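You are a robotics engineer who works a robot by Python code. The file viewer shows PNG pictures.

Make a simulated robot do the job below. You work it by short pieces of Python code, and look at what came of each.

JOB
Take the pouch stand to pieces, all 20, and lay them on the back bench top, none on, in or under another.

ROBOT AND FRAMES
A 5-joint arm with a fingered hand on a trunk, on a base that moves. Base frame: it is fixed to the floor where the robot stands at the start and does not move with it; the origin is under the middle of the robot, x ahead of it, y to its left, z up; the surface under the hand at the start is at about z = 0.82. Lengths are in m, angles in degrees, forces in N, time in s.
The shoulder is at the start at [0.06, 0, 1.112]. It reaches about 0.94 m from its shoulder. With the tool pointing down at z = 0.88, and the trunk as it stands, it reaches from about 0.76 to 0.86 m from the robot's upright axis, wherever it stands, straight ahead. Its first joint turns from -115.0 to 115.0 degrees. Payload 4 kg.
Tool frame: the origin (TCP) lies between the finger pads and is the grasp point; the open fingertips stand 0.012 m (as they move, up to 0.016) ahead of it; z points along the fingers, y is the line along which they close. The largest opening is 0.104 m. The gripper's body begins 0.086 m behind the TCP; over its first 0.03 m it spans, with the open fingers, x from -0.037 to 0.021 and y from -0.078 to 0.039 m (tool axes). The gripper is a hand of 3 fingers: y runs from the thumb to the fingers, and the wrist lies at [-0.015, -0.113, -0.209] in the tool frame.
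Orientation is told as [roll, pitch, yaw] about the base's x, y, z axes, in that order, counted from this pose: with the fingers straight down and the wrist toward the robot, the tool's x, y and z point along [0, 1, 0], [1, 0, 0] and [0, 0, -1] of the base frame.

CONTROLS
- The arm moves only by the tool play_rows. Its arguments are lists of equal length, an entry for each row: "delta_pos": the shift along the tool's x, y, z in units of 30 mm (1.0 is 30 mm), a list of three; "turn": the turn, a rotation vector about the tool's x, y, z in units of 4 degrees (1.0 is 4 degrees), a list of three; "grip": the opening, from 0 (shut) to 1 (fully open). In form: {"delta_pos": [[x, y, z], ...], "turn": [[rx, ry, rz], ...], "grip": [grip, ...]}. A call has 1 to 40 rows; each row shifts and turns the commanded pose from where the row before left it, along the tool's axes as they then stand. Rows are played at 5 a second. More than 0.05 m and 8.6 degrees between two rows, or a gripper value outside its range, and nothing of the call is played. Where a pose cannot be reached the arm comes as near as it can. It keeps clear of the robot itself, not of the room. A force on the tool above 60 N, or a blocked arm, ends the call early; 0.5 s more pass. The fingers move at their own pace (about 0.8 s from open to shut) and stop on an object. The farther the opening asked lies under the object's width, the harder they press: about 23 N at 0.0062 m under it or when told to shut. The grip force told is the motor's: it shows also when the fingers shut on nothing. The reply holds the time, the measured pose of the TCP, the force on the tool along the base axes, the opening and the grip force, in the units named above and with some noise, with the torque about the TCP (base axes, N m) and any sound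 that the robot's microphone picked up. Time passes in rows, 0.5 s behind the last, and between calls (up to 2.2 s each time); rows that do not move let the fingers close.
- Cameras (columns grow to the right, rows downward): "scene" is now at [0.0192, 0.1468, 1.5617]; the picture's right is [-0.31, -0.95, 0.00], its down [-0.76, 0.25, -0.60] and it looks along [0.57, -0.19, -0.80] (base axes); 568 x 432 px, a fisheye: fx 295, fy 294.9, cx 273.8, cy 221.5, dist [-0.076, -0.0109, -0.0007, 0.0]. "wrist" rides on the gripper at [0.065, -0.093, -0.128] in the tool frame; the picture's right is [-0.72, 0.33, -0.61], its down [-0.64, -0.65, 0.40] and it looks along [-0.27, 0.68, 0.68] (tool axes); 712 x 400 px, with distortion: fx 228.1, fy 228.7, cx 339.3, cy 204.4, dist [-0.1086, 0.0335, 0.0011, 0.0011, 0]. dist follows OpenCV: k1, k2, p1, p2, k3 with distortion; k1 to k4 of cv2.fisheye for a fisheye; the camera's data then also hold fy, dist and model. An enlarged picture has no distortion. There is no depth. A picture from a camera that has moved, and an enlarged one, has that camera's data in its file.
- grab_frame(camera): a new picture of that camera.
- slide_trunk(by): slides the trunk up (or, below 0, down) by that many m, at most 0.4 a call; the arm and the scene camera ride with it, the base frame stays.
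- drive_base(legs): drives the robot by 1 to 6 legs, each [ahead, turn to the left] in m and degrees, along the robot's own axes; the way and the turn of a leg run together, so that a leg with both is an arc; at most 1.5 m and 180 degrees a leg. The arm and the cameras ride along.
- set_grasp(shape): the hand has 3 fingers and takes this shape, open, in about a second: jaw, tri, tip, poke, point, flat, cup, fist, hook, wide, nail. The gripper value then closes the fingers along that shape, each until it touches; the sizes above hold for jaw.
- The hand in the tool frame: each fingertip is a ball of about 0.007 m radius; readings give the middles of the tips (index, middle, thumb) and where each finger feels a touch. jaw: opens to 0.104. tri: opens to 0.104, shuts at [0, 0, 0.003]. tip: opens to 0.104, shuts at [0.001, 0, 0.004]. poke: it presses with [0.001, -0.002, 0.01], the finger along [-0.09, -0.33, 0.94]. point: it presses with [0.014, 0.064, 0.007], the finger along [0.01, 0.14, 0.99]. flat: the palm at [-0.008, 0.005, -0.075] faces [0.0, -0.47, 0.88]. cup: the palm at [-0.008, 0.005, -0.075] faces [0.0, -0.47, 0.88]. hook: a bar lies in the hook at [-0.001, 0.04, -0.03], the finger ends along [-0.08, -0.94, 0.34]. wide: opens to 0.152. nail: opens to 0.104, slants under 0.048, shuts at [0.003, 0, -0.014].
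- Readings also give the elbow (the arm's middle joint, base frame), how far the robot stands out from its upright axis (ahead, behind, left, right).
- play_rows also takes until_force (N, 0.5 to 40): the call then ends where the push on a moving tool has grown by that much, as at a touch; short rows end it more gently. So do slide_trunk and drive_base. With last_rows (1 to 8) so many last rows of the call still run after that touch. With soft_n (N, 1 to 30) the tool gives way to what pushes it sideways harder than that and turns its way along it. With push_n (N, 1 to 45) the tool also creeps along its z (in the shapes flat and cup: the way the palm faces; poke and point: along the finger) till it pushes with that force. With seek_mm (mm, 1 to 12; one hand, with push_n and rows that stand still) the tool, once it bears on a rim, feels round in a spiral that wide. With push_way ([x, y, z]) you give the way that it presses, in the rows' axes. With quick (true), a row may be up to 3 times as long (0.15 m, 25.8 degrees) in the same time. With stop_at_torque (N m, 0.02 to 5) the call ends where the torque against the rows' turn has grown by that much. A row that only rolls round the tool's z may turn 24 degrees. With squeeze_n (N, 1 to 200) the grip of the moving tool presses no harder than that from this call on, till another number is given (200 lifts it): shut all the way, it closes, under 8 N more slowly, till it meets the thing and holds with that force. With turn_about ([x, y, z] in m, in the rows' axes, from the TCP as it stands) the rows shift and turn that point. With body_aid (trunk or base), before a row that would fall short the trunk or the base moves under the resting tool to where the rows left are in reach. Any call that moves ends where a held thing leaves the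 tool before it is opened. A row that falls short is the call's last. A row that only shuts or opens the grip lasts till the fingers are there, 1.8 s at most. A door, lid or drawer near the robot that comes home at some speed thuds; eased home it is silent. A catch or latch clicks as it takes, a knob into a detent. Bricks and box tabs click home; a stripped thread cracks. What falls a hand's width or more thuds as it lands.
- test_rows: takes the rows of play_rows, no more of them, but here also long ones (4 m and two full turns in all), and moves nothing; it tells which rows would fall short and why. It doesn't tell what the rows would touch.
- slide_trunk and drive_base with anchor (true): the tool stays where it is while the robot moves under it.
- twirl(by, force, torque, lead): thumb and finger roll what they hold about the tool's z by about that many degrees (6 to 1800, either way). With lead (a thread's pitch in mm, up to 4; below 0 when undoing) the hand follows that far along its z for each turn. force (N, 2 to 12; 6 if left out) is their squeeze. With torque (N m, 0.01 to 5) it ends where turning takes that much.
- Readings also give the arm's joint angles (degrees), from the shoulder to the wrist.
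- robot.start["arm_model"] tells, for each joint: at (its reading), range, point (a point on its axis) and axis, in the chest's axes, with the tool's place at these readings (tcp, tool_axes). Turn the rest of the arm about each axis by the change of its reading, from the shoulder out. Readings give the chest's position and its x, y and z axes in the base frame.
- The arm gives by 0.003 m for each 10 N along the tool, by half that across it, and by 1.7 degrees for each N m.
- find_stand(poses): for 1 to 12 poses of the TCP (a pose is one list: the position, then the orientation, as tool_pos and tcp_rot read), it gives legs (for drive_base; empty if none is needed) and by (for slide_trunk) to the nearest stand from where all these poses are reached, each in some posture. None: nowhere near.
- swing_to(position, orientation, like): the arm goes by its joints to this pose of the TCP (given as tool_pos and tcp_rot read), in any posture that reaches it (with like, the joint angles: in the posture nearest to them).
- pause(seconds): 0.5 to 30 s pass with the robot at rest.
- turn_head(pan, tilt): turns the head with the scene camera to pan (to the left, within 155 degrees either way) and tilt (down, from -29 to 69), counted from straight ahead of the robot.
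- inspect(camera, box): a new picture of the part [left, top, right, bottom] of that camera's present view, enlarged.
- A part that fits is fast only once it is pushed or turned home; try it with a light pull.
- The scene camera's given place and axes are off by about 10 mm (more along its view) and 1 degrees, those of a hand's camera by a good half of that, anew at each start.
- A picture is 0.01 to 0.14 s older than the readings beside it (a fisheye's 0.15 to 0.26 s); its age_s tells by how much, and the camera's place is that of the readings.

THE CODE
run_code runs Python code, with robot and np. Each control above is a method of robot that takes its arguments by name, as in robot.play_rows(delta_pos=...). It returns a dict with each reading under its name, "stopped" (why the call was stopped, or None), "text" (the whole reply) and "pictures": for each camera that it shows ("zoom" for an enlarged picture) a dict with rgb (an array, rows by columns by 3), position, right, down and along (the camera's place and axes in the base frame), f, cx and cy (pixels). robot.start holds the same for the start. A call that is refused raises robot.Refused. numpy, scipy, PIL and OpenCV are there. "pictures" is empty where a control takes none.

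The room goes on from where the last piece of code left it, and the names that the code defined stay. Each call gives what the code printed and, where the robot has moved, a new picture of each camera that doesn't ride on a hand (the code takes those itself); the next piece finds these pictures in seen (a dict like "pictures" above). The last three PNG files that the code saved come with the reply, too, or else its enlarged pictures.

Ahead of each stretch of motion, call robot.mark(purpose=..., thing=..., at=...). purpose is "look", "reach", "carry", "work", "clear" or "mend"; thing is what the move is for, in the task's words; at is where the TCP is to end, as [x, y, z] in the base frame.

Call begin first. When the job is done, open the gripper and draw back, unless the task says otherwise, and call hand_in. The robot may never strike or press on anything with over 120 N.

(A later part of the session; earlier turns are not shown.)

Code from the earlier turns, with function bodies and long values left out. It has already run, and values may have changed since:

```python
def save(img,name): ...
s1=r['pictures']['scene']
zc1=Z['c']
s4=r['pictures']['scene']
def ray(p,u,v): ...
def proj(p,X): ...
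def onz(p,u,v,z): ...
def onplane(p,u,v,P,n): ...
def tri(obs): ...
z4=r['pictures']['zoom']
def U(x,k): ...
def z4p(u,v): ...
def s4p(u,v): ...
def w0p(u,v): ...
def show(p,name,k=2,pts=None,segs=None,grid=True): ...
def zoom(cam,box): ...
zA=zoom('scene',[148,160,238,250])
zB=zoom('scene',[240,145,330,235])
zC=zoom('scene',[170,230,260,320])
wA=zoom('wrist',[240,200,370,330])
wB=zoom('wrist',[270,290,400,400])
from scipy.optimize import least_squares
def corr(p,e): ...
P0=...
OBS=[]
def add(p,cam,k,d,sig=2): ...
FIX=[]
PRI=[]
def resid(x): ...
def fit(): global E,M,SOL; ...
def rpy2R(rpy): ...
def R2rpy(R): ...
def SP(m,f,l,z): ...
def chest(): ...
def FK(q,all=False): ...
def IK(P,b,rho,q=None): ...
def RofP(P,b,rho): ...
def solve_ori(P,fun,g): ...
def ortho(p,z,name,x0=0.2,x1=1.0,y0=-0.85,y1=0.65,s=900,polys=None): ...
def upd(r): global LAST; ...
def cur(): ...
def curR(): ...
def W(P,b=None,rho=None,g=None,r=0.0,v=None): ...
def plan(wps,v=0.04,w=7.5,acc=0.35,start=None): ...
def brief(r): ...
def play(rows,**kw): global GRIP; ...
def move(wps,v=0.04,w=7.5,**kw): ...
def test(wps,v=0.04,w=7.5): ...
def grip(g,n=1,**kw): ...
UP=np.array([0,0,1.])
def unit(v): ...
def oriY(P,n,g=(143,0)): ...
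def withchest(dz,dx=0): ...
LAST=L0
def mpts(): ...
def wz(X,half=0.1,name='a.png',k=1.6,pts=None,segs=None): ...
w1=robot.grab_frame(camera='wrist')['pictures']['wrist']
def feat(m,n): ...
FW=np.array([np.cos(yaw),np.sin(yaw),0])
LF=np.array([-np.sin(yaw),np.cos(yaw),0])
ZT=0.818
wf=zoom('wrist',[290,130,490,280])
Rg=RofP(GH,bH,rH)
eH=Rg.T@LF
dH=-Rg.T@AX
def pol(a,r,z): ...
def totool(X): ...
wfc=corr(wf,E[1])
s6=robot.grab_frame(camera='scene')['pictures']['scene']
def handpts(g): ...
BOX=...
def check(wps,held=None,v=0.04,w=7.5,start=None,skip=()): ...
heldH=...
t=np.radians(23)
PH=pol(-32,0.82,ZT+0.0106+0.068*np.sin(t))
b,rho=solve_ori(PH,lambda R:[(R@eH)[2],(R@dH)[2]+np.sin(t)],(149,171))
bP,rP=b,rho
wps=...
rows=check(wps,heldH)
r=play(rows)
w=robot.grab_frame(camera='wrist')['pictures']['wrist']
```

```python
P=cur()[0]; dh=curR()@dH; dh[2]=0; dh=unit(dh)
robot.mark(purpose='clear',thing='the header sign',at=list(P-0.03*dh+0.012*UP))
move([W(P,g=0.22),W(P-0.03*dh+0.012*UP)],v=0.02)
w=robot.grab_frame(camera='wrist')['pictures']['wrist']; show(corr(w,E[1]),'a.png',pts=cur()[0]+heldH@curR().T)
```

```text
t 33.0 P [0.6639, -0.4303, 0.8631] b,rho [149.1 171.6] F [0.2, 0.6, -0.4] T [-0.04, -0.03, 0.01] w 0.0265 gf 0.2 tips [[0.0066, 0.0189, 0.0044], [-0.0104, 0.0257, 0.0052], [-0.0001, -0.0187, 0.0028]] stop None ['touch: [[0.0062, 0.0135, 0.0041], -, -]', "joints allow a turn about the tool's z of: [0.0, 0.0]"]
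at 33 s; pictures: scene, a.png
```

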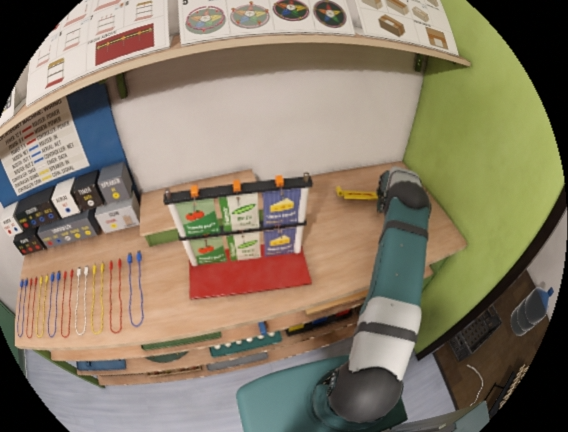

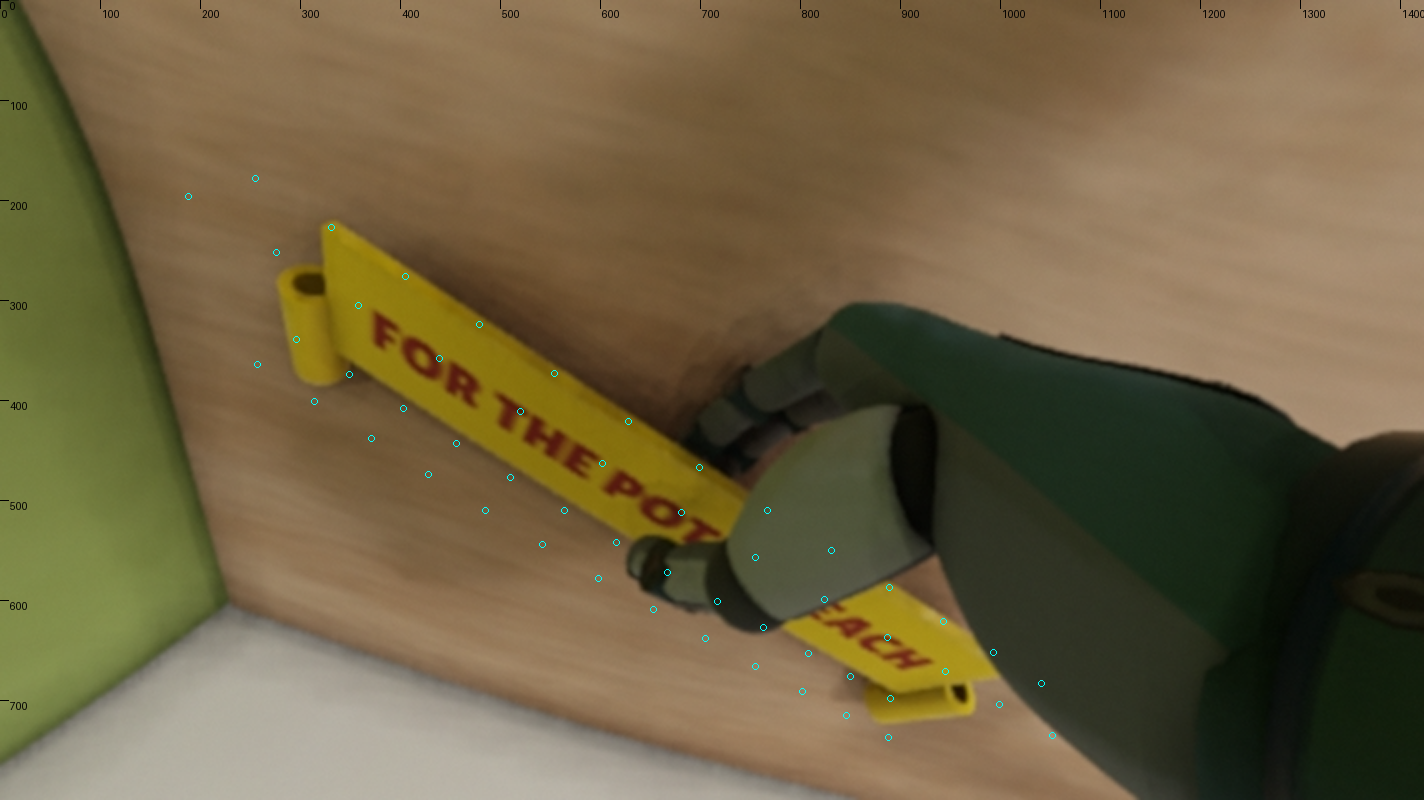

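```python
P=cur()[0]
robot.mark(purpose='clear',thing='the header sign',at=list(P-0.005*dh+0.065*UP))
move([W(P+0.026*dh+0.026*UP,g=0.28,r=0.008),W(P-0.008*dh+0.062*UP)],v=0.02)
w=robot.grab_frame(camera='wrist')['pictures']['wrist']; show(corr(w,E[1]),'a.png')
```

```text
t 35.0 P [0.6577, -0.4249, 0.9249] b,rho [149.  171.5] F [-0.9, -0.6, -0.3] T [-0.02, 0.03, 0.0] w 0.0298 gf 0.1 tips [[0.0061, 0.0216, 0.0037], [-0.0114, 0.0216, 0.0045], [-0.0002, -0.0217, 0.0028]] stop None ["joints allow a turn about the tool's z of: [0.0, 0.0]"]
at 35 s; pictures: scene, a.png
```

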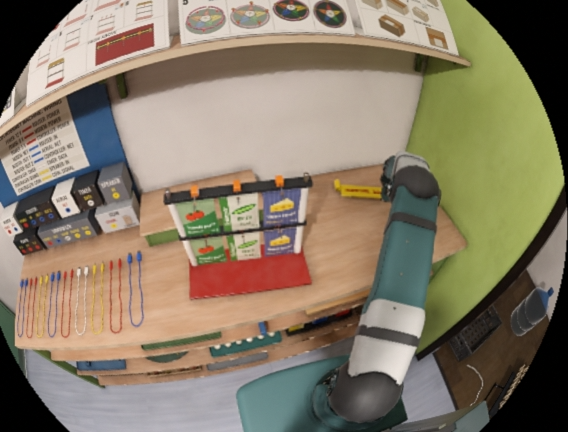

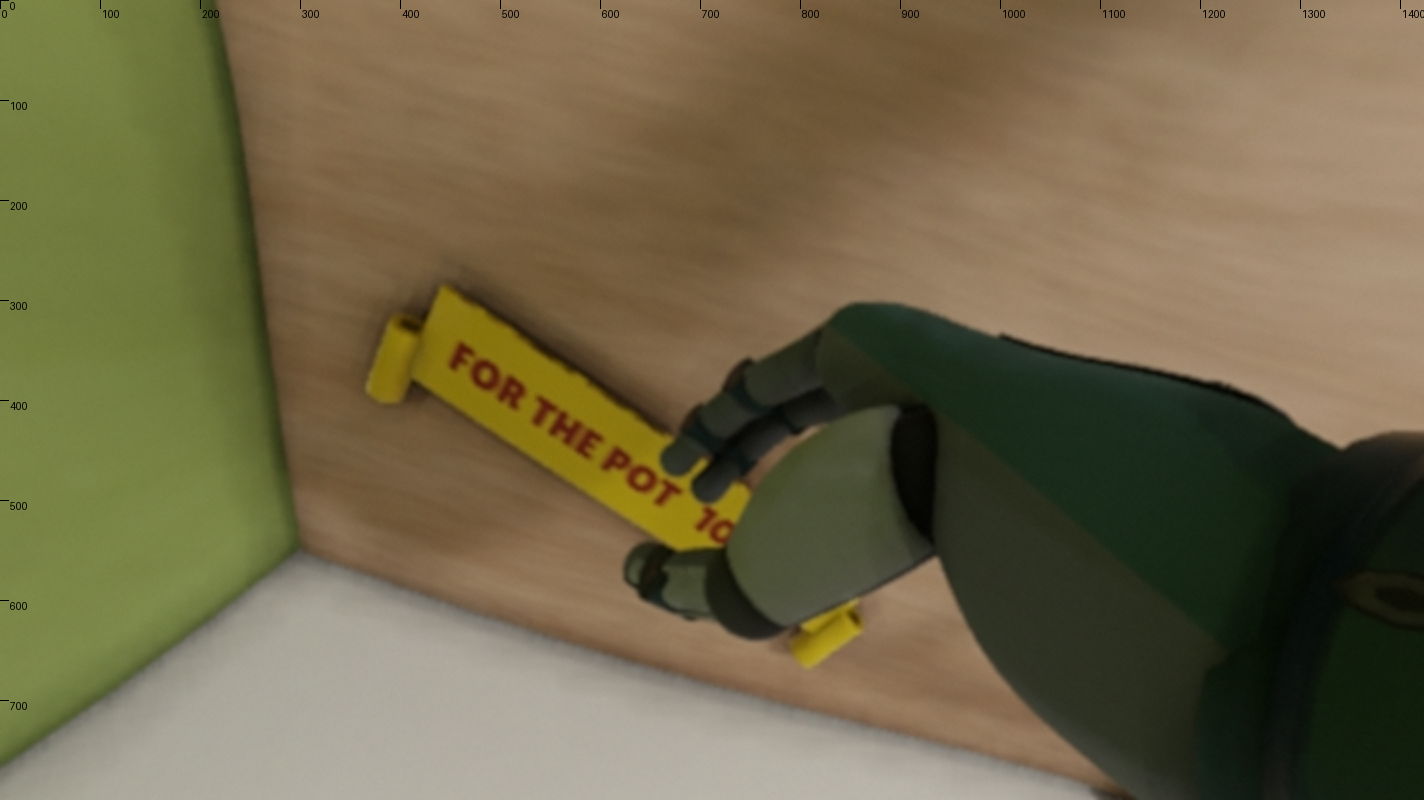

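```python
wc=corr(w,E[1]); print([onz(wc,U(u,2),U(v,2),0.828).round(3) for u,v in ((443,286),(372,395),(806,665),(858,602))])
def LP(lev,f,l,dz):
    p=SP(M,0,l,M['zr%d'%lev]); return p+f*FW+dz*UP
SG={'L':1,'M':0,'R':-1}
def pouch_plan(lev,side,df=0,dl=0,dz=0):
    l=SG[side]*M['Sh']-0.026+dl
    G=LP(lev,-0.044+df,l,0.001+dz); b,rho=oriY(G,FW); R=RofP(G,b,rho)
    def tcp(f,z,back=0): return LP(lev,f+df,l,-0.002+dz)+(z+0.002)/(-R[2,2])*(-R[:,2])-0.0174*R[:,1]-0.0035*R[:,2]
    out={}
    for n,(f,z) in dict(A=(-0.016,0.04),B=(-0.016,0.013),C=(-0.0265,-0.002)).items():
        P=tcp(f,z); out[n]=(P,*oriY(P,FW))
    out['R']=R; return out
pp=pouch_plan(2,'R'); print(pp)
A=pp['A']
robot.mark(purpose='reach',thing='the upper right pouch (cheese spread)',at=list(pp['C'][0]))
wps=[W(pol(-28,0.62,1.12),146,110,0.2,r=0.1),W(A[0]+[0,-0.06,0.05],A[1],A[2]+5,r=0.05),W(*A)]
rows=check(wps)
```

```text
[array([ 0.645, -0.582,  0.828]), array([ 0.732, -0.622,  0.828]), array([ 0.82 , -0.28 ,  0.828]), array([ 0.748, -0.278,  0.828])]
{'A': (array([0.459 , 0.0008, 1.1839]), np.float64(143.0025437177906), np.float64(0.33128625382134297)), 'B': (array([0.459 , 0.0009, 1.1569]), np.float64(143.00250310711021), np.float64(0.3458350688498696)), 'C': (array([0.4485, 0.0013, 1.1419]), np.float64(143.00245766712268), np.float64(0.36140903796941976)), 'R': array([[ 0.0369,  0.9993,  0.0001],
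       [ 0.9993, -0.0369,  0.0039],
       [ 0.0039, -0.    , -1.    ]])}
29 rows [ 2. -7. 63. 19.  0.] [ 32.  62. 119.  36. 172.] {'hand-stand': (0.008, 29)}
at 35 s; pictures: none, as the robot has not moved
```

```python
play(rows)
def pnames(lev,sides='LMR'): return [f'po.{lev}.{a}.{c}' for a in sides for c in ('TL','TR')]+[f'tip.{lev}.{a}' for a in 'LMR']+[f'root.{lev}.{a}' for a in 'LMR']+[f'hk.{lev}.{a}.{c}' for a in 'LMR' for c in('TL','TR')]+[f'ra.{lev}.{a}.t' for a in 'LR']
w2=wz(LP(2,-0.03,-0.09,0),0.06,k=2,pts=np.array([feat(M,n) for n in pnames(2)]))
w=robot.grab_frame(camera='wrist')['pictures']['wrist']; show(corr(w,E[1]),'b.png',pts=mpts())
```

```text
t 41.3 P [0.46, -0.0015, 1.1848] b,rho [143.1   0. ] F [0.0, 0.4, -0.3] T [0.0, 0.0, 0.01] w 0.0224 gf 0.1 tips [[0.0062, 0.0166, 0.0041], [-0.0114, 0.0164, 0.0042], [-0.0005, -0.0183, 0.0031]] stop None ["joints allow a turn about the tool's z of: [0.0, 0.0]"]
at 41 s; pictures: scene, a.png, b.png
```

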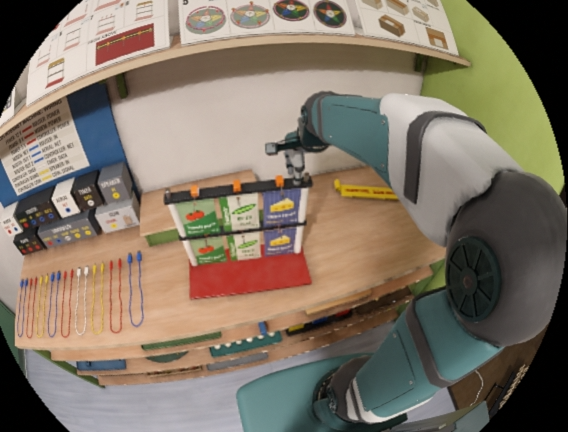

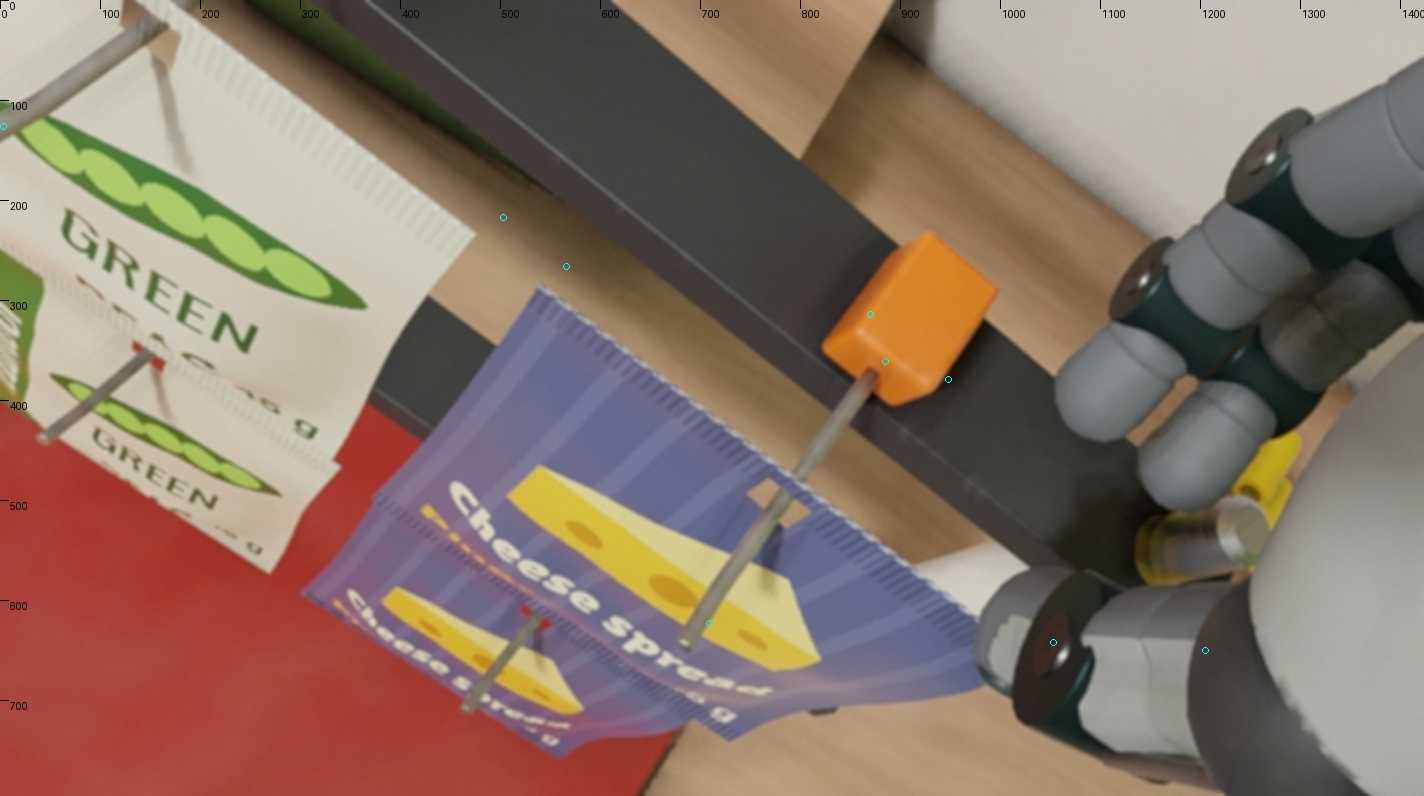

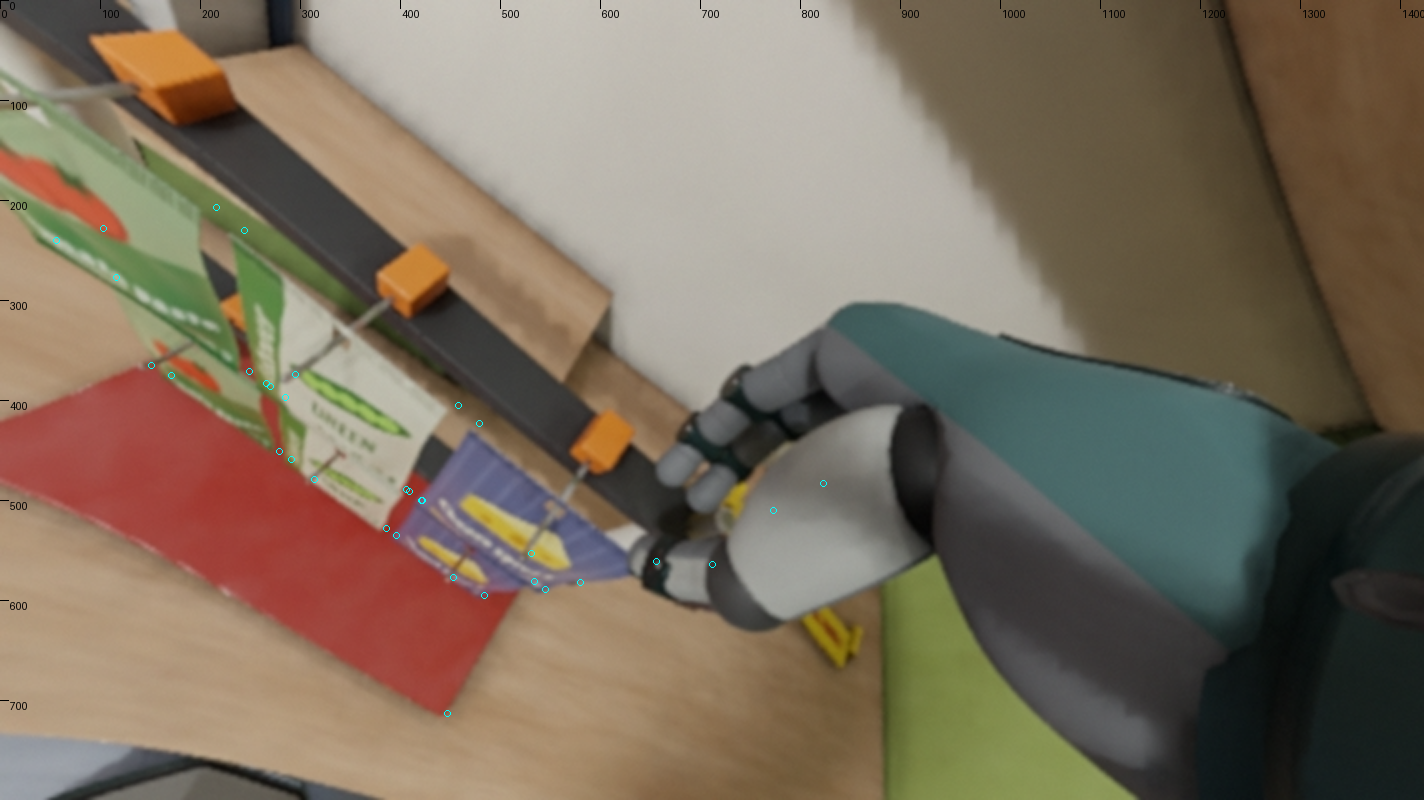

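```python
z6=zoom('scene',[225,160,320,255]); show(corr(z6,E[0]),'a.png',pts=np.vstack([[feat(M,n) for n in pnames(2)],cur()[0]+np.array(LAST['fingertips'])@curR().T]))
print((proj(corr(w2,E[1]),cur()[0]+np.array(LAST['fingertips'])@curR().T)+.5)*2)
w2b=zoom('wrist',[20,0,260,200]); show(corr(w2b,E[1]),'b.png',pts=np.array([feat(M,n) for n in pnames(2)]))
```

```text
[[1101.5603  408.2507]
 [1186.6422  482.1833]
 [1049.6943  646.8252]]
at 41 s; pictures: a.png, b.png
```

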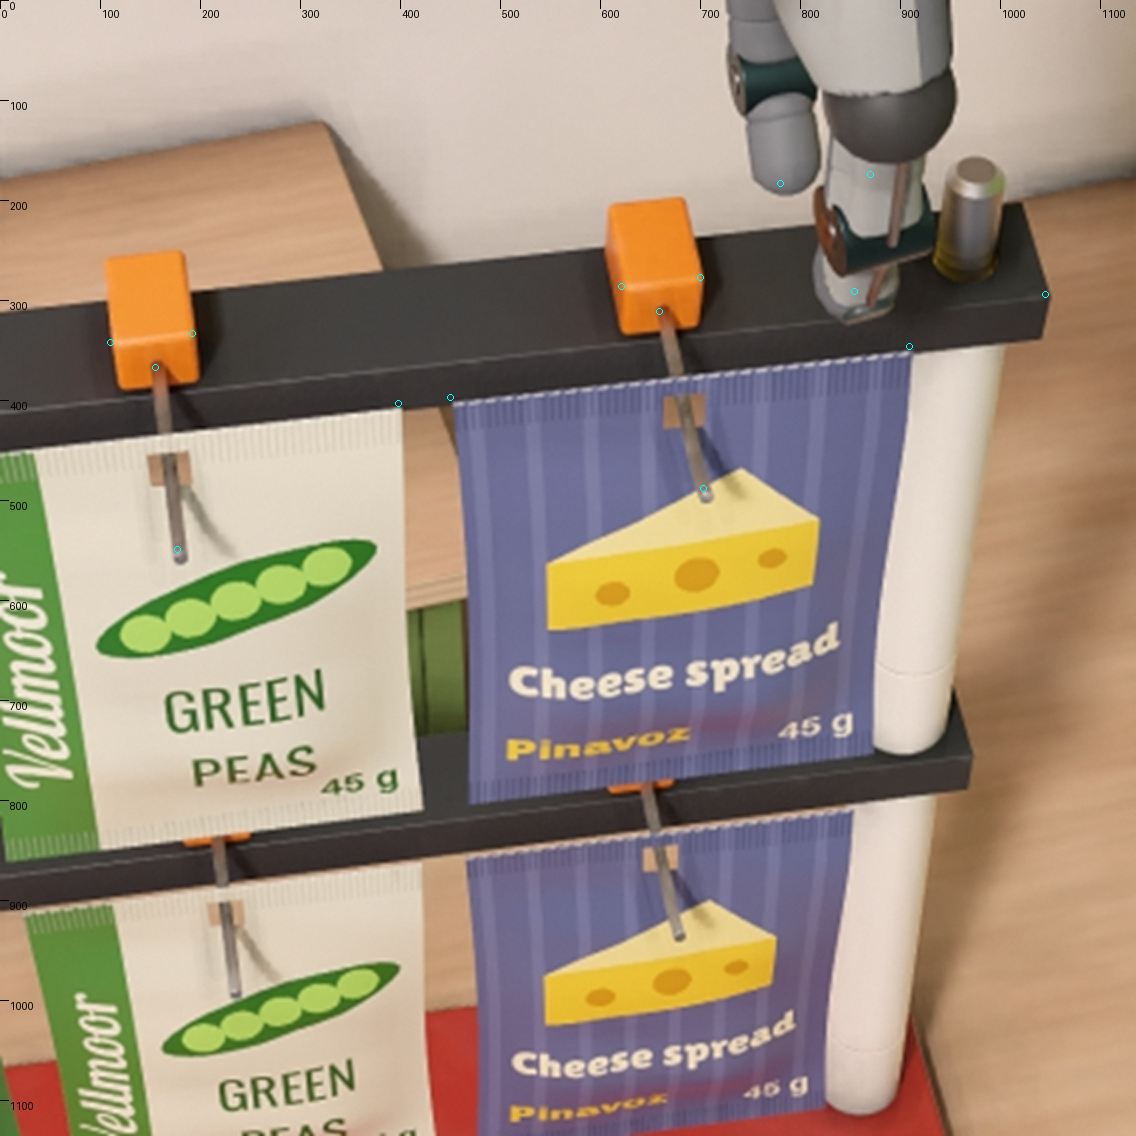

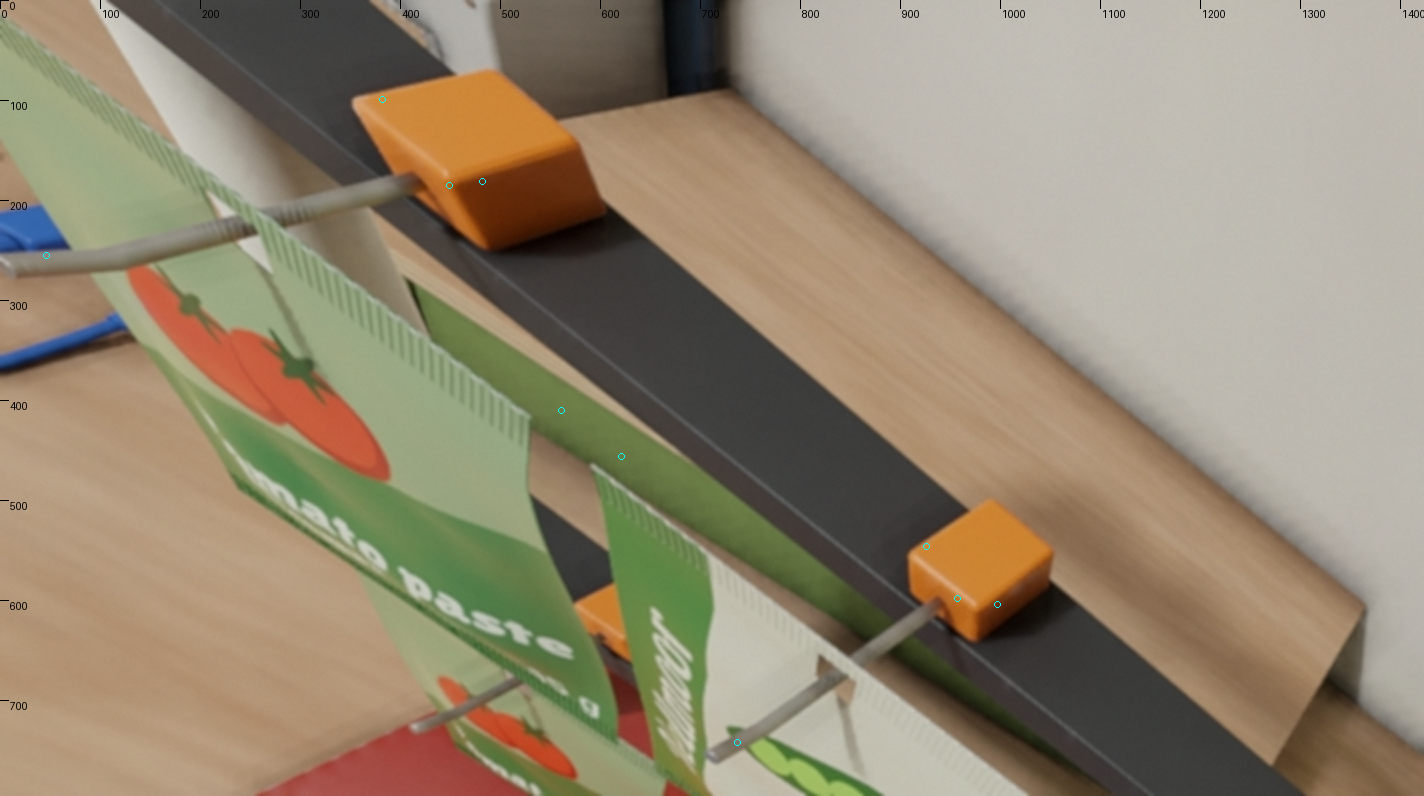

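```python
P0.update(d2=0.,dl=0.,bb=0.011,vd=0.003); keys=list(P0)
_feat2=feat
def feat(m,n):
    m=dict(m)
    if n.endswith('*'): n=n[:-1]; m['lx']+=m['d2']/0.31; m['ly']+=m['dl']/0.31
    t=n.split('.')
    if t[0]=='ft':
        P,R,tp=FT[int(t[1])]; return P+R@(np.array(tp[int(t[2])])-m['vd']*np.array([0,-.5,.86]))
    if t[0]=='hb':
        return SP(m,m['bb'],SG[t[2]]*m['Sh']+SG[t[3][1]]*m['hw'],m['zr'+t[1]]+(m['bh'] if t[3][0]=='T' else 0))
    if t[0]=='hk' and t[3][0]=='T':
        return SP(m,-m['bf'],SG[t[2]]*m['Sh']+SG[t[3][1]]*m['hw'],m['zr'+t[1]]+m['bh']-0.0015)
    return _feat2(m,n)
FT=[(cur()[0],curR(),LAST['fingertips'])]; FIX.clear()
def star(d): return {k+'*':v for k,v in d.items()}
add(w2,1,2,star({'po.2.R.TL':(541,286),'po.2.M.TR':(477,234),'root.2.R':(872,374),'tip.2.R':(685,644),'tip.1.R':(467,710),'tip.1.M':(43,439),'hb.2.R.TL':(931,230),'hb.2.R.TR':(999,291),'hk.2.R.BL':(822,349),'hk.2.R.BR':(893,408),'po.1.M.TR':(342,465),'po.1.M.BR':(270,574),'po.1.R.BL':(301,593),'po.1.R.BR':(559,759),'po.2.R.BR':(729,741),'po.2.R.BL':(373,498)}),3)
add(w2,1,2,{'ft.0.0':(1105,390),'ft.0.1':(1188,462)},3)
add(w2b,1,2,star({'hk.2.L.TL':(351,101),'hk.2.L.TR':(450,179),'hk.2.L.BR':(489,252),'hb.2.L.TL':(493,68),'hb.2.L.TR':(580,144),'hb.2.L.BR':(607,213),'root.2.L':(419,184),'tip.2.L':(9,267),'po.2.L.TR':(531,413),'po.2.M.TL':(592,464),'hk.2.M.TL':(908,551),'hk.2.M.TR':(975,609),'hk.2.M.BR':(976,643),'hb.2.M.TL':(992,498),'hb.2.M.TR':(1054,551),'root.2.M':(940,604),'tip.2.M':(713,757),'tip.1.L':(415,728),'po.2.L.BL':(236,487)}),3)
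add(z6,0,2,star({'po.2.R.TL':(452,403),'po.2.R.TR':(913,351),'po.2.M.TR':(402,408),'tip.2.R':(706,496),'tip.2.M':(181,558),'ra.2.R.t':(1050,296),'ra.2.R.b':(1042,338),'ra.1.R.t':(973,757),'hb.2.R.TL':(608,203),'hb.2.R.TR':(686,196),'hb.2.M.TL':(105,257),'hb.2.M.TR':(185,250),'hk.2.M.BL':(119,390),'hk.2.M.BR':(200,382),'hk.2.R.BL':(620,335),'hk.2.R.BR':(698,327),'tip.1.R':(680,937),'tip.1.M':(236,993)}),3)
add(z6,0,2,{'ft.0.0':(783,160)},3)
PRI+=[lambda m:(m['vd']-0.002)/0.002,lambda m:m['d2']/0.003,lambda m:m['dl']/0.001]
fit()
```

```text
X0=0.5215(1.7) Y0=0.1236(0.5) yaw=-0.0462(1.7) zb=0.8266(3.4) tb=0.0104(2.3) Lr=0.1803(0.4) dr=0.0114(1.2) tr=0.0136(0.5) zr1=0.9857(1.9) zr2=1.1395(1.5) zs=1.1888(1.5) Lp=0.1665(0.5) zh=1.2218(1.5) zhb=1.1626(1.6) Lh=0.1576(0.5) th=0.0025(0.2) Sh=0.1008(0.2) hw=0.0079(0.1) bf=0.0095(1.1) bh=0.0162(0.4) rz=0.0057(0.4) tf=0.0573(1.1) tz=0.0008(0.4) pf=0.0324(1.1) pt=0.0096(0.4) pb=-0.1097(0.7) pw=0.0453(0.1) Lb=0.1857(0.9) fb=0.1280(1.6) lx=-0.0733(2.4) ly=-0.0012(1.0) pfb=0.0400(1.2) pf1=0.0313(1.2) tz1=0.0043(0.8) Lhb=0.1550(0.5) hx=0.0003(1.0) d2=-0.0017(0.3) dl=-0.0005(0.2) bb=0.0124(1.2) vd=0.0033(0.7)
[[ 0.0078  0.0008  0.0196 -0.002  -0.0031  0.0018]
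 [ 0.002  -0.0047  0.009  -0.004  -0.0044 -0.0015]] [0.0011 0.0012 0.001  0.0016 0.0016 0.0013 0.0006 0.0006 0.0013 0.0014
 0.0017 0.0015]
rms 1.0237266641294926 [('hk.2.R.TL', np.float64(3.6)), ('ra.2.L.b', np.float64(-2.5)), ('hk.2.M.TL', np.float64(4.8)), ('hk.2.M.TL', np.float64(-4.5)), ('hd.R.b', np.float64(3.5)), ('ra.2.R.t', np.float64(3.6)), ('hk.2.L.BR*', np.float64(-4.1)), ('hb.2.L.TL*', np.float64(2.6)), ('hb.2.L.TL*', np.float64(3.8)), ('hb.2.L.TR*', np.float64(2.9)), ('hb.2.L.TR*', np.float64(3.6)), ('hb.2.L.BR*', np.float64(6.1)), ('ft.0.0', np.float64(-4.7))]
at 41 s; pictures: none, as the robot has not moved
```

```python
_feat3=feat
PRE={id(p) for p in (zA,zB,zC,z4,zc1,wA,wB)}
P0.update(ox=0.,oy=0.,oz=0.,oa=0.); keys=list(P0)
OBS=[(p,c,n+('@' if id(p) in PRE else ''),u,v,s) for p,c,n,u,v,s in OBS if not (n=='hk.2.M.TL')]
def feat(m,n):
    if n.endswith('@'):
        X=feat(m,n[:-1]); return X+[m['ox']-m['oa']*X[1],m['oy']+m['oa']*X[0],m['oz']]
    X=_feat3(m,n); t=n.split('.')
    if t[0]=='hb': X=X+[0,0,0.002]
    return X
PRI+=[lambda m:m['ox']/0.003,lambda m:m['oy']/0.003,lambda m:m['oz']/0.001,lambda m:m['oa']/0.004]
fit()
def setM():
    global FW,LF
    yaw=M['yaw']; FW=np.array([np.cos(yaw),np.sin(yaw),0]); LF=np.array([-np.sin(yaw),np.cos(yaw),0])
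setM()
def LP(lev,f,l,dz):
    m=dict(M); m['lx']+=m['d2']/.31; m['ly']+=m['dl']/.31
    return SP(m,0,l,M['zr%d'%lev])+f*FW+dz*UP+OFF[lev]
OFF={1:np.zeros(3),2:np.zeros(3)}
print(LP(2,0,0,0),LP(2,-M['pf'],-M['Sh'],M['pt']))
pp=pouch_plan(2,'R'); print(pp)
```

```text
X0=0.5236(1.8) Y0=0.1223(0.7) yaw=-0.0505(1.9) zb=0.8269(3.5) tb=0.0102(2.1) Lr=0.1803(0.4) dr=0.0113(1.2) tr=0.0136(0.5) zr1=0.9859(2.1) zr2=1.1398(1.7) zs=1.1893(1.7) Lp=0.1664(0.5) zh=1.2223(1.6) zhb=1.1631(1.8) Lh=0.1574(0.5) th=0.0025(0.2) Sh=0.1008(0.2) hw=0.0078(0.1) bf=0.0094(1.1) bh=0.0158(0.4) rz=0.0057(0.4) tf=0.0573(1.1) tz=0.0009(0.4) pf=0.0324(1.1) pt=0.0097(0.4) pb=-0.1097(0.7) pw=0.0453(0.1) Lb=0.1858(0.9) fb=0.1281(1.6) lx=-0.0749(2.5) ly=-0.0001(1.0) pfb=0.0400(1.2) pf1=0.0313(1.2) tz1=0.0043(0.8) Lhb=0.1549(0.6) hx=0.0003(1.0) d2=-0.0013(0.3) dl=-0.0002(0.2) bb=0.0116(1.1) vd=0.0048(0.8) ox=-0.0000(0.5) oy=-0.0001(0.7) oz=0.0005(0.4) oa=0.0020(1.3)
[[ 0.0055  0.0005  0.0198 -0.0003 -0.0001  0.0039]
 [ 0.0025 -0.0059  0.0099 -0.0056 -0.0011  0.0005]] [0.0012 0.0014 0.0011 0.0021 0.0018 0.0016 0.0007 0.0006 0.0015 0.0016
 0.0019 0.0015]
rms 0.8182230155798801 [('hk.2.R.TL@', np.float64(3.3)), ('ra.1.R.t@', np.float64(2.6)), ('hd.R.b', np.float64(3.8)), ('ra.2.R.t', np.float64(3.3)), ('hk.2.L.BR*', np.float64(-3.8)), ('hb.2.L.BR*', np.float64(3.2)), ('ft.0.0', np.float64(-4.7))]
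[0.4988 0.1233 1.1398] [0.4614 0.0242 1.1495]
{'A': (array([ 0.4591, -0.0021,  1.1833]), np.float64(142.99487034884226), np.float64(0.793986935755231)), 'B': (array([ 0.4591, -0.0019,  1.1563]), np.float64(142.99463282143273), np.float64(0.829121489724734)), 'C': (array([ 0.4486, -0.0012,  1.1413]), np.float64(142.99436732839183), np.float64(0.8666969307130561)), 'R': array([[ 0.0505,  0.9987,  0.0005],
       [ 0.9987, -0.0505,  0.0091],
       [ 0.0091, -0.    , -1.    ]])}
at 41 s; pictures: none, as the robot has not moved
```

```python
Xt=np.array([0.4919,0.1291,1.2085])+Rg@[0,-0.001,0.003]
PRI.append(lambda m:((SP(m,0,0,Xt[2])+[m['hx'],0,0]-Xt)@FW)/0.0005)
fit(); setM(); print(LP(2,0,0,0),LP(2,-M['pf'],-M['Sh'],M['pt']))
pp=pouch_plan(2,'R'); print(pp)
```

```text
X0=0.5215(1.8) Y0=0.1232(0.7) yaw=-0.0492(2.0) zb=0.8294(3.5) tb=0.0099(2.1) Lr=0.1798(0.4) dr=0.0109(1.2) tr=0.0136(0.5) zr1=0.9885(2.1) zr2=1.1419(1.7) zs=1.1916(1.7) Lp=0.1657(0.5) zh=1.2245(1.6) zhb=1.1654(1.8) Lh=0.1567(0.5) th=0.0025(0.2) Sh=0.1005(0.2) hw=0.0078(0.1) bf=0.0090(1.1) bh=0.0158(0.4) rz=0.0057(0.4) tf=0.0568(1.1) tz=0.0009(0.4) pf=0.0319(1.1) pt=0.0097(0.4) pb=-0.1093(0.7) pw=0.0452(0.1) Lb=0.1853(0.9) fb=0.1273(1.6) lx=-0.0753(2.5) ly=-0.0006(1.0) pfb=0.0395(1.2) pf1=0.0308(1.2) tz1=0.0044(0.8) Lhb=0.1542(0.6) hx=0.0003(1.0) d2=-0.0016(0.3) dl=-0.0003(0.2) bb=0.0119(1.2) vd=0.0047(0.8) ox=-0.0004(0.5) oy=-0.0001(0.7) oz=0.0007(0.4) oa=0.0018(1.3)
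[[ 0.006   0.0003  0.0188 -0.0002 -0.0015  0.0032]
 [ 0.0025 -0.0056  0.0075 -0.0039 -0.0016  0.    ]] [0.0012 0.0014 0.0011 0.002  0.0018 0.0016 0.0007 0.0006 0.0015 0.0016
 0.0019 0.0015]
rms 0.8573364647154856 [('hk.2.R.TL@', np.float64(3.4)), ('hd.R.b', np.float64(4.2)), ('ra.2.R.t', np.float64(3.3)), ('hk.2.L.BR*', np.float64(-3.8)), ('hb.2.L.BR*', np.float64(3.3)), ('ft.0.0', np.float64(-4.0))]
[0.4964 0.124  1.1419] [0.4595 0.0252 1.1517]
{'A': (array([ 0.4568, -0.0012,  1.1854]), np.float64(142.994625310368), np.float64(0.830154908666905)), 'B': (array([ 0.4568, -0.0009,  1.1584]), np.float64(142.99436416651602), np.float64(0.8670836594542077)), 'C': (array([ 0.4463, -0.0003,  1.1434]), np.float64(142.994072228007), np.float64(0.9065762562309244)), 'R': array([[ 0.0492,  0.9988,  0.0005],
       [ 0.9987, -0.0492,  0.0095],
       [ 0.0095, -0.    , -1.    ]])}
at 41 s; pictures: none, as the robot has not moved
```

```python
move([W(*pp['B'],r=0.005),W(*pp['C'])],v=0.012)
w3=wz(cur()[0],0.045,k=2)
```

```text
t 42.7 P [0.4441, 0.0005, 1.1441] b,rho [142.9   0.8] F [-0.5, 0.9, 0.1] T [-0.01, -0.01, -0.02] w 0.0224 gf 0.1 tips [[0.0062, 0.0166, 0.0041], [-0.0114, 0.0164, 0.0042], [-0.0005, -0.0183, 0.0031]] stop None ["joints allow a turn about the tool's z of: [0.0, 0.0]"]
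at 43 s; pictures: scene, a.png
```

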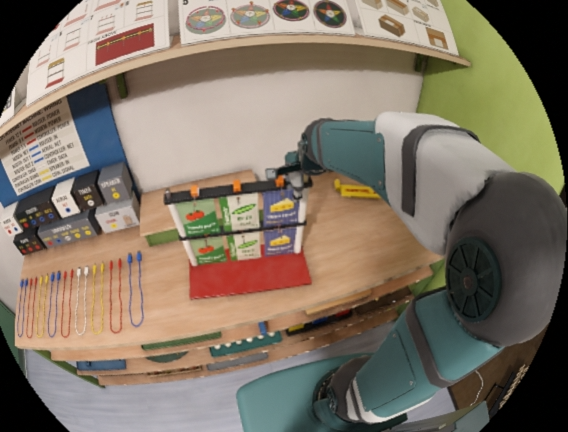

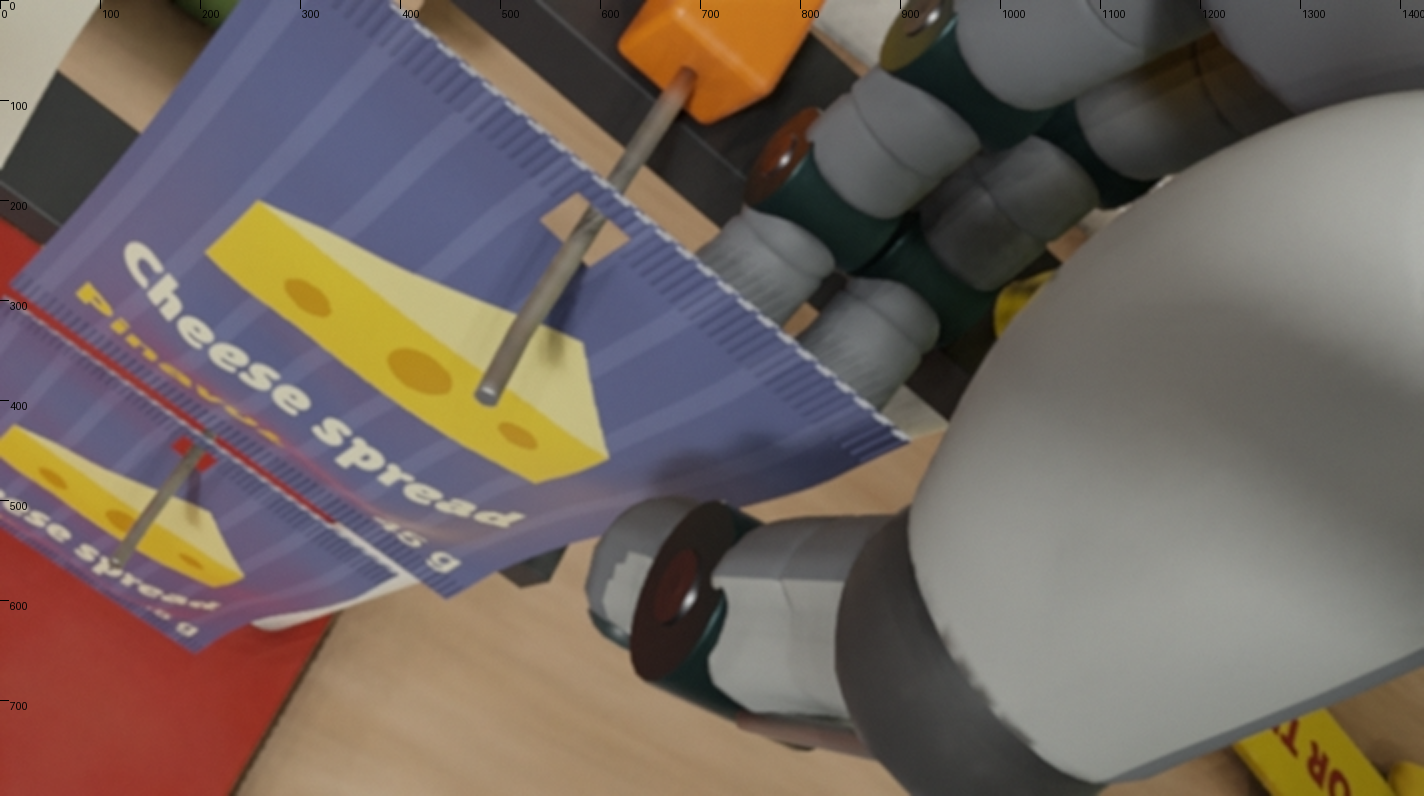

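```python
r=grip(0.0)
P=cur()[0]; GP=P.copy(); RG=curR()
Pout=P-0.04*FW+0.002*UP
robot.mark(purpose='work',thing='the upper right pouch: slide it off its hook',at=list(Pout))
move([W(P-0.004*FW+0.002*UP,r=0.003),W(Pout,*oriY(Pout,FW))],v=0.012)
w3=wz(cur()[0]-0.02*UP+0.03*LF,0.085,k=2)
```

```text
t 44.2 P [0.4442, 0.0005, 1.1444] b,rho [143.    0.8] F [0.6, -0.1, 0.5] T [-0.04, 0.0, 0.02] w 0.0002 gf 23.5 tips [[0.0074, 0.0038, 0.0033], [-0.0109, 0.0041, 0.0039], [0.0017, -0.0082, 0.002]] stop None ['mean force: [-0.12, 0.26, 0.1]', 'touch: [[0.0076, -0.001, 0.0027], [-0.0113, -0.0014, 0.0035], [-0.0003, -0.0027, 0.0035]]', "joints allow a turn about the tool's z of: [0.0, 0.0]"]
t 45.9 P [0.4051, 0.0023, 1.1452] b,rho [142.8   1.4] F [0.1, 0.1, 0.3] T [-0.03, 0.03, 0.03] w 0.0002 gf 22.9 tips [[0.0063, 0.0033, 0.003], [-0.0092, 0.0032, 0.0043], [0.0017, -0.0082, 0.002]] stop None ['touch: [[0.0071, 0.0007, 0.003], [-0.0079, -0.0031, 0.0027], [0.0006, -0.0028, 0.0028]]', "joints allow a turn about the tool's z of: [0.0, 0.0]"]
at 46 s; pictures: scene, a.png
```

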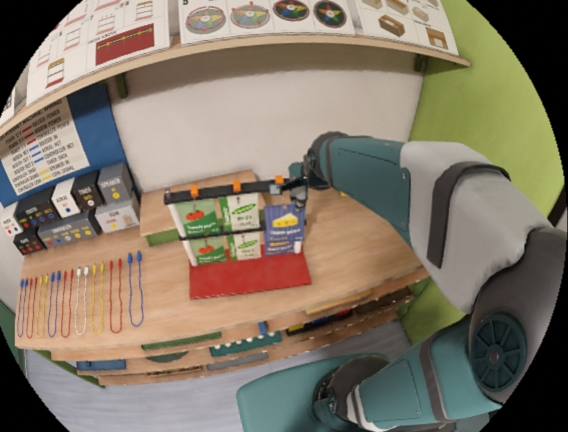

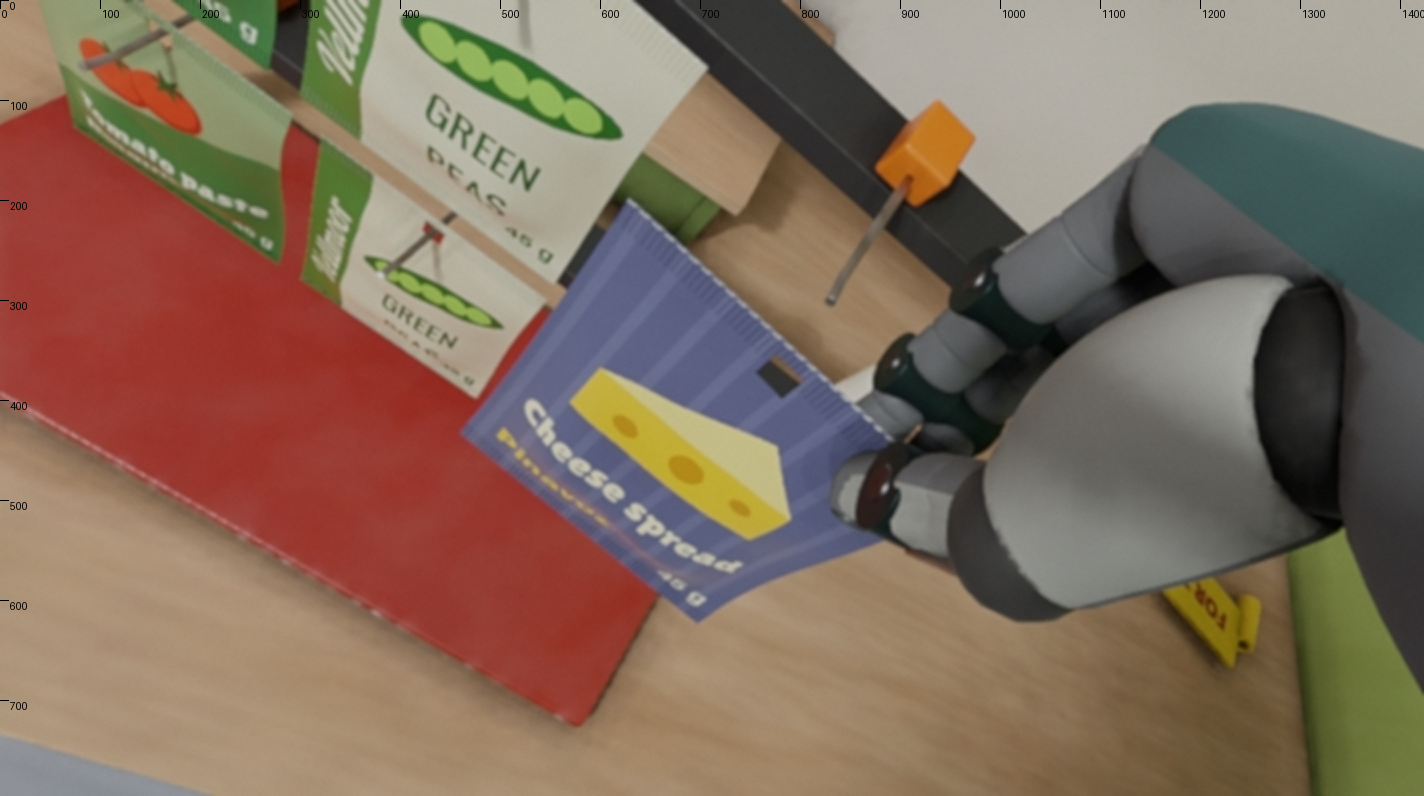

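```python
ZT=0.817; BOX['table'][1][2]=ZT
DD=np.array([0.943,-0.334,0]); LT=np.array([0.334,0.943,0])
def pouch_in_tool(R):
    e=R.T@LF; d=-R.T@UP; c=0.026*e-0.009*d
    return e,d,c
def pouch_held(e,d,c): return np.array([c+a*e+b*d+np.array([0,y,0]) for a in(-.045,0,.045) for b,y in((0,0),(.06,.008),(.06,-.008),(.095,.012),(.095,-.012),(.12,0))])
def pouch_place(e,d,c,s,t,tilt=18,h=0.035):
    T=s*DD+t*LT; P=T+[0,0,ZT+h]; th=np.radians(tilt)
    for i in range(2):
        b,rho=solve_ori(P,lambda R:[(R@e)[2],(R@d)[2]+np.sin(th)],(145,168))
        if rho>171.5:
            rho=171.5; b=least_squares(lambda x:(RofP(P,x[0],rho)@d)[2]+np.sin(th),[b],diff_step=1e-3).x[0]
        R=RofP(P,b,rho); off=R@c; P=np.array([T[0]-off[0],T[1]-off[1],ZT+h])
    dh=R@d; dh[2]=0; dh=unit(dh); print('place',P,b,rho,'dir',np.degrees(np.arctan2(dh[1],dh[0])))
    return P,b,rho,dh
def pouch_carry(PP,b,rho,lev):
    P0_,b0,r0=cur(); az=np.degrees(np.arctan2(PP[1],PP[0])); rr=np.hypot(PP[0],PP[1])
    via=np.array([0.395,-0.13,P0_[2]])
    return [W(via,143,r0+8 if P0_[1]<0.05 else r0,r=0.08),W(pol(az-2,rr-0.06,0.99),b,rho-25,r=0.08),W(PP+[0,0,0.025],b,rho,r=0.015),W(PP,b,rho,v=0.012)]
e,d,c=pouch_in_tool(RG); PP,b,rho,dh=pouch_place(e,d,c,0.65,-0.02)
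wps=pouch_carry(PP,b,rho,2); rows=check(wps,pouch_held(e,d,c))
```

```text
place [ 0.6195 -0.2123  0.852 ] 144.72071012061224 171.5 dir -12.235836014636675
29 rows [  2. -13.  99.  -9.   1.] [ 24.  54. 132.  23. 172.] {'hand-table': (0.014, 29), 'hand-stand': (-0.004, 0), 'arm-stand': (0.006, 29), 'held-table': (-0.004, 29), 'held-stand': (-0.023, 5)}
at 46 s; pictures: none, as the robot has not moved
```

```python
del BOX['stand']
BOX['frame']=([0.475,-0.06,0.8],[0.535,0.31,1.165]); BOX['rods']=([0.434,-0.025,0.86],[0.49,0.275,1.152]); BOX['base']=([0.385,-0.065,0.8],[0.57,0.32,0.83])
def pouch_carry(PP,b,rho,lev):
    P0_,b0,r0=cur(); az=np.degrees(np.arctan2(PP[1],PP[0])); rr=np.hypot(PP[0],PP[1])
    via=np.array([0.385,-0.17,P0_[2]])
    Pm=np.array([0.39,min(P0_[1]-0.03,-0.03),P0_[2]])
    return [W(Pm,*oriY(Pm,FW),r=0.05),W(via,143,10,r=0.06),W(pol(min(az-3,-26),rr-0.07,1.0),b,rho-30,r=0.08),W(PP+[0,0,0.025],b,rho,r=0.015),W(PP,b,rho,v=0.012)]
PP,b,rho,dh=pouch_place(e,d,c,0.65,-0.03)
wps=pouch_carry(PP,b,rho,2); rows=check(wps,pouch_held(e,d,c))
```

```text
place [ 0.6165 -0.2219  0.852 ] 144.72072957712987 171.5 dir -13.118172421513675
30 rows [  2. -14.  99.  -9.  -2.] [ 29.  54. 134.  24. 172.] {'hand-table': (0.014, 30), 'hand-frame': (0.04, 30), 'hand-rods': (0.006, 0), 'arm-frame': (0.034, 30), 'held-table': (-0.004, 30), 'held-frame': (0.04, 7), 'held-rods': (0.012, 0)}
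at 46 s; pictures: none, as the robot has not moved
```

```python
robot.mark(purpose='carry',thing='the upper right pouch (cheese spread)',at=list(PP))
play(rows)
w3=wz(cur()[0]+0.04*dh,0.11,k=2,pts=cur()[0]+pouch_held(e,d,c)@curR().T)
z=zoom('scene',[300,170,400,270]); show(z,'b.png',k=1.5)
```

```text
t 52.4 P [0.6145, -0.2197, 0.8516] b,rho [144.9 171.7] F [0.6, 0.2, -0.7] T [0.01, 0.04, -0.01] w 0.0002 gf 22.9 tips [[0.0063, 0.0033, 0.003], [-0.0092, 0.0032, 0.0043], [-0.001, -0.0075, 0.0017]] stop None ['touch: [[0.007, 0.0002, 0.0034], [-0.0082, -0.0021, 0.003], [0.0002, -0.0024, 0.0031]]', "joints allow a turn about the tool's z of: [0.0, 0.0]"]
at 52 s; pictures: scene, a.png, b.png
```

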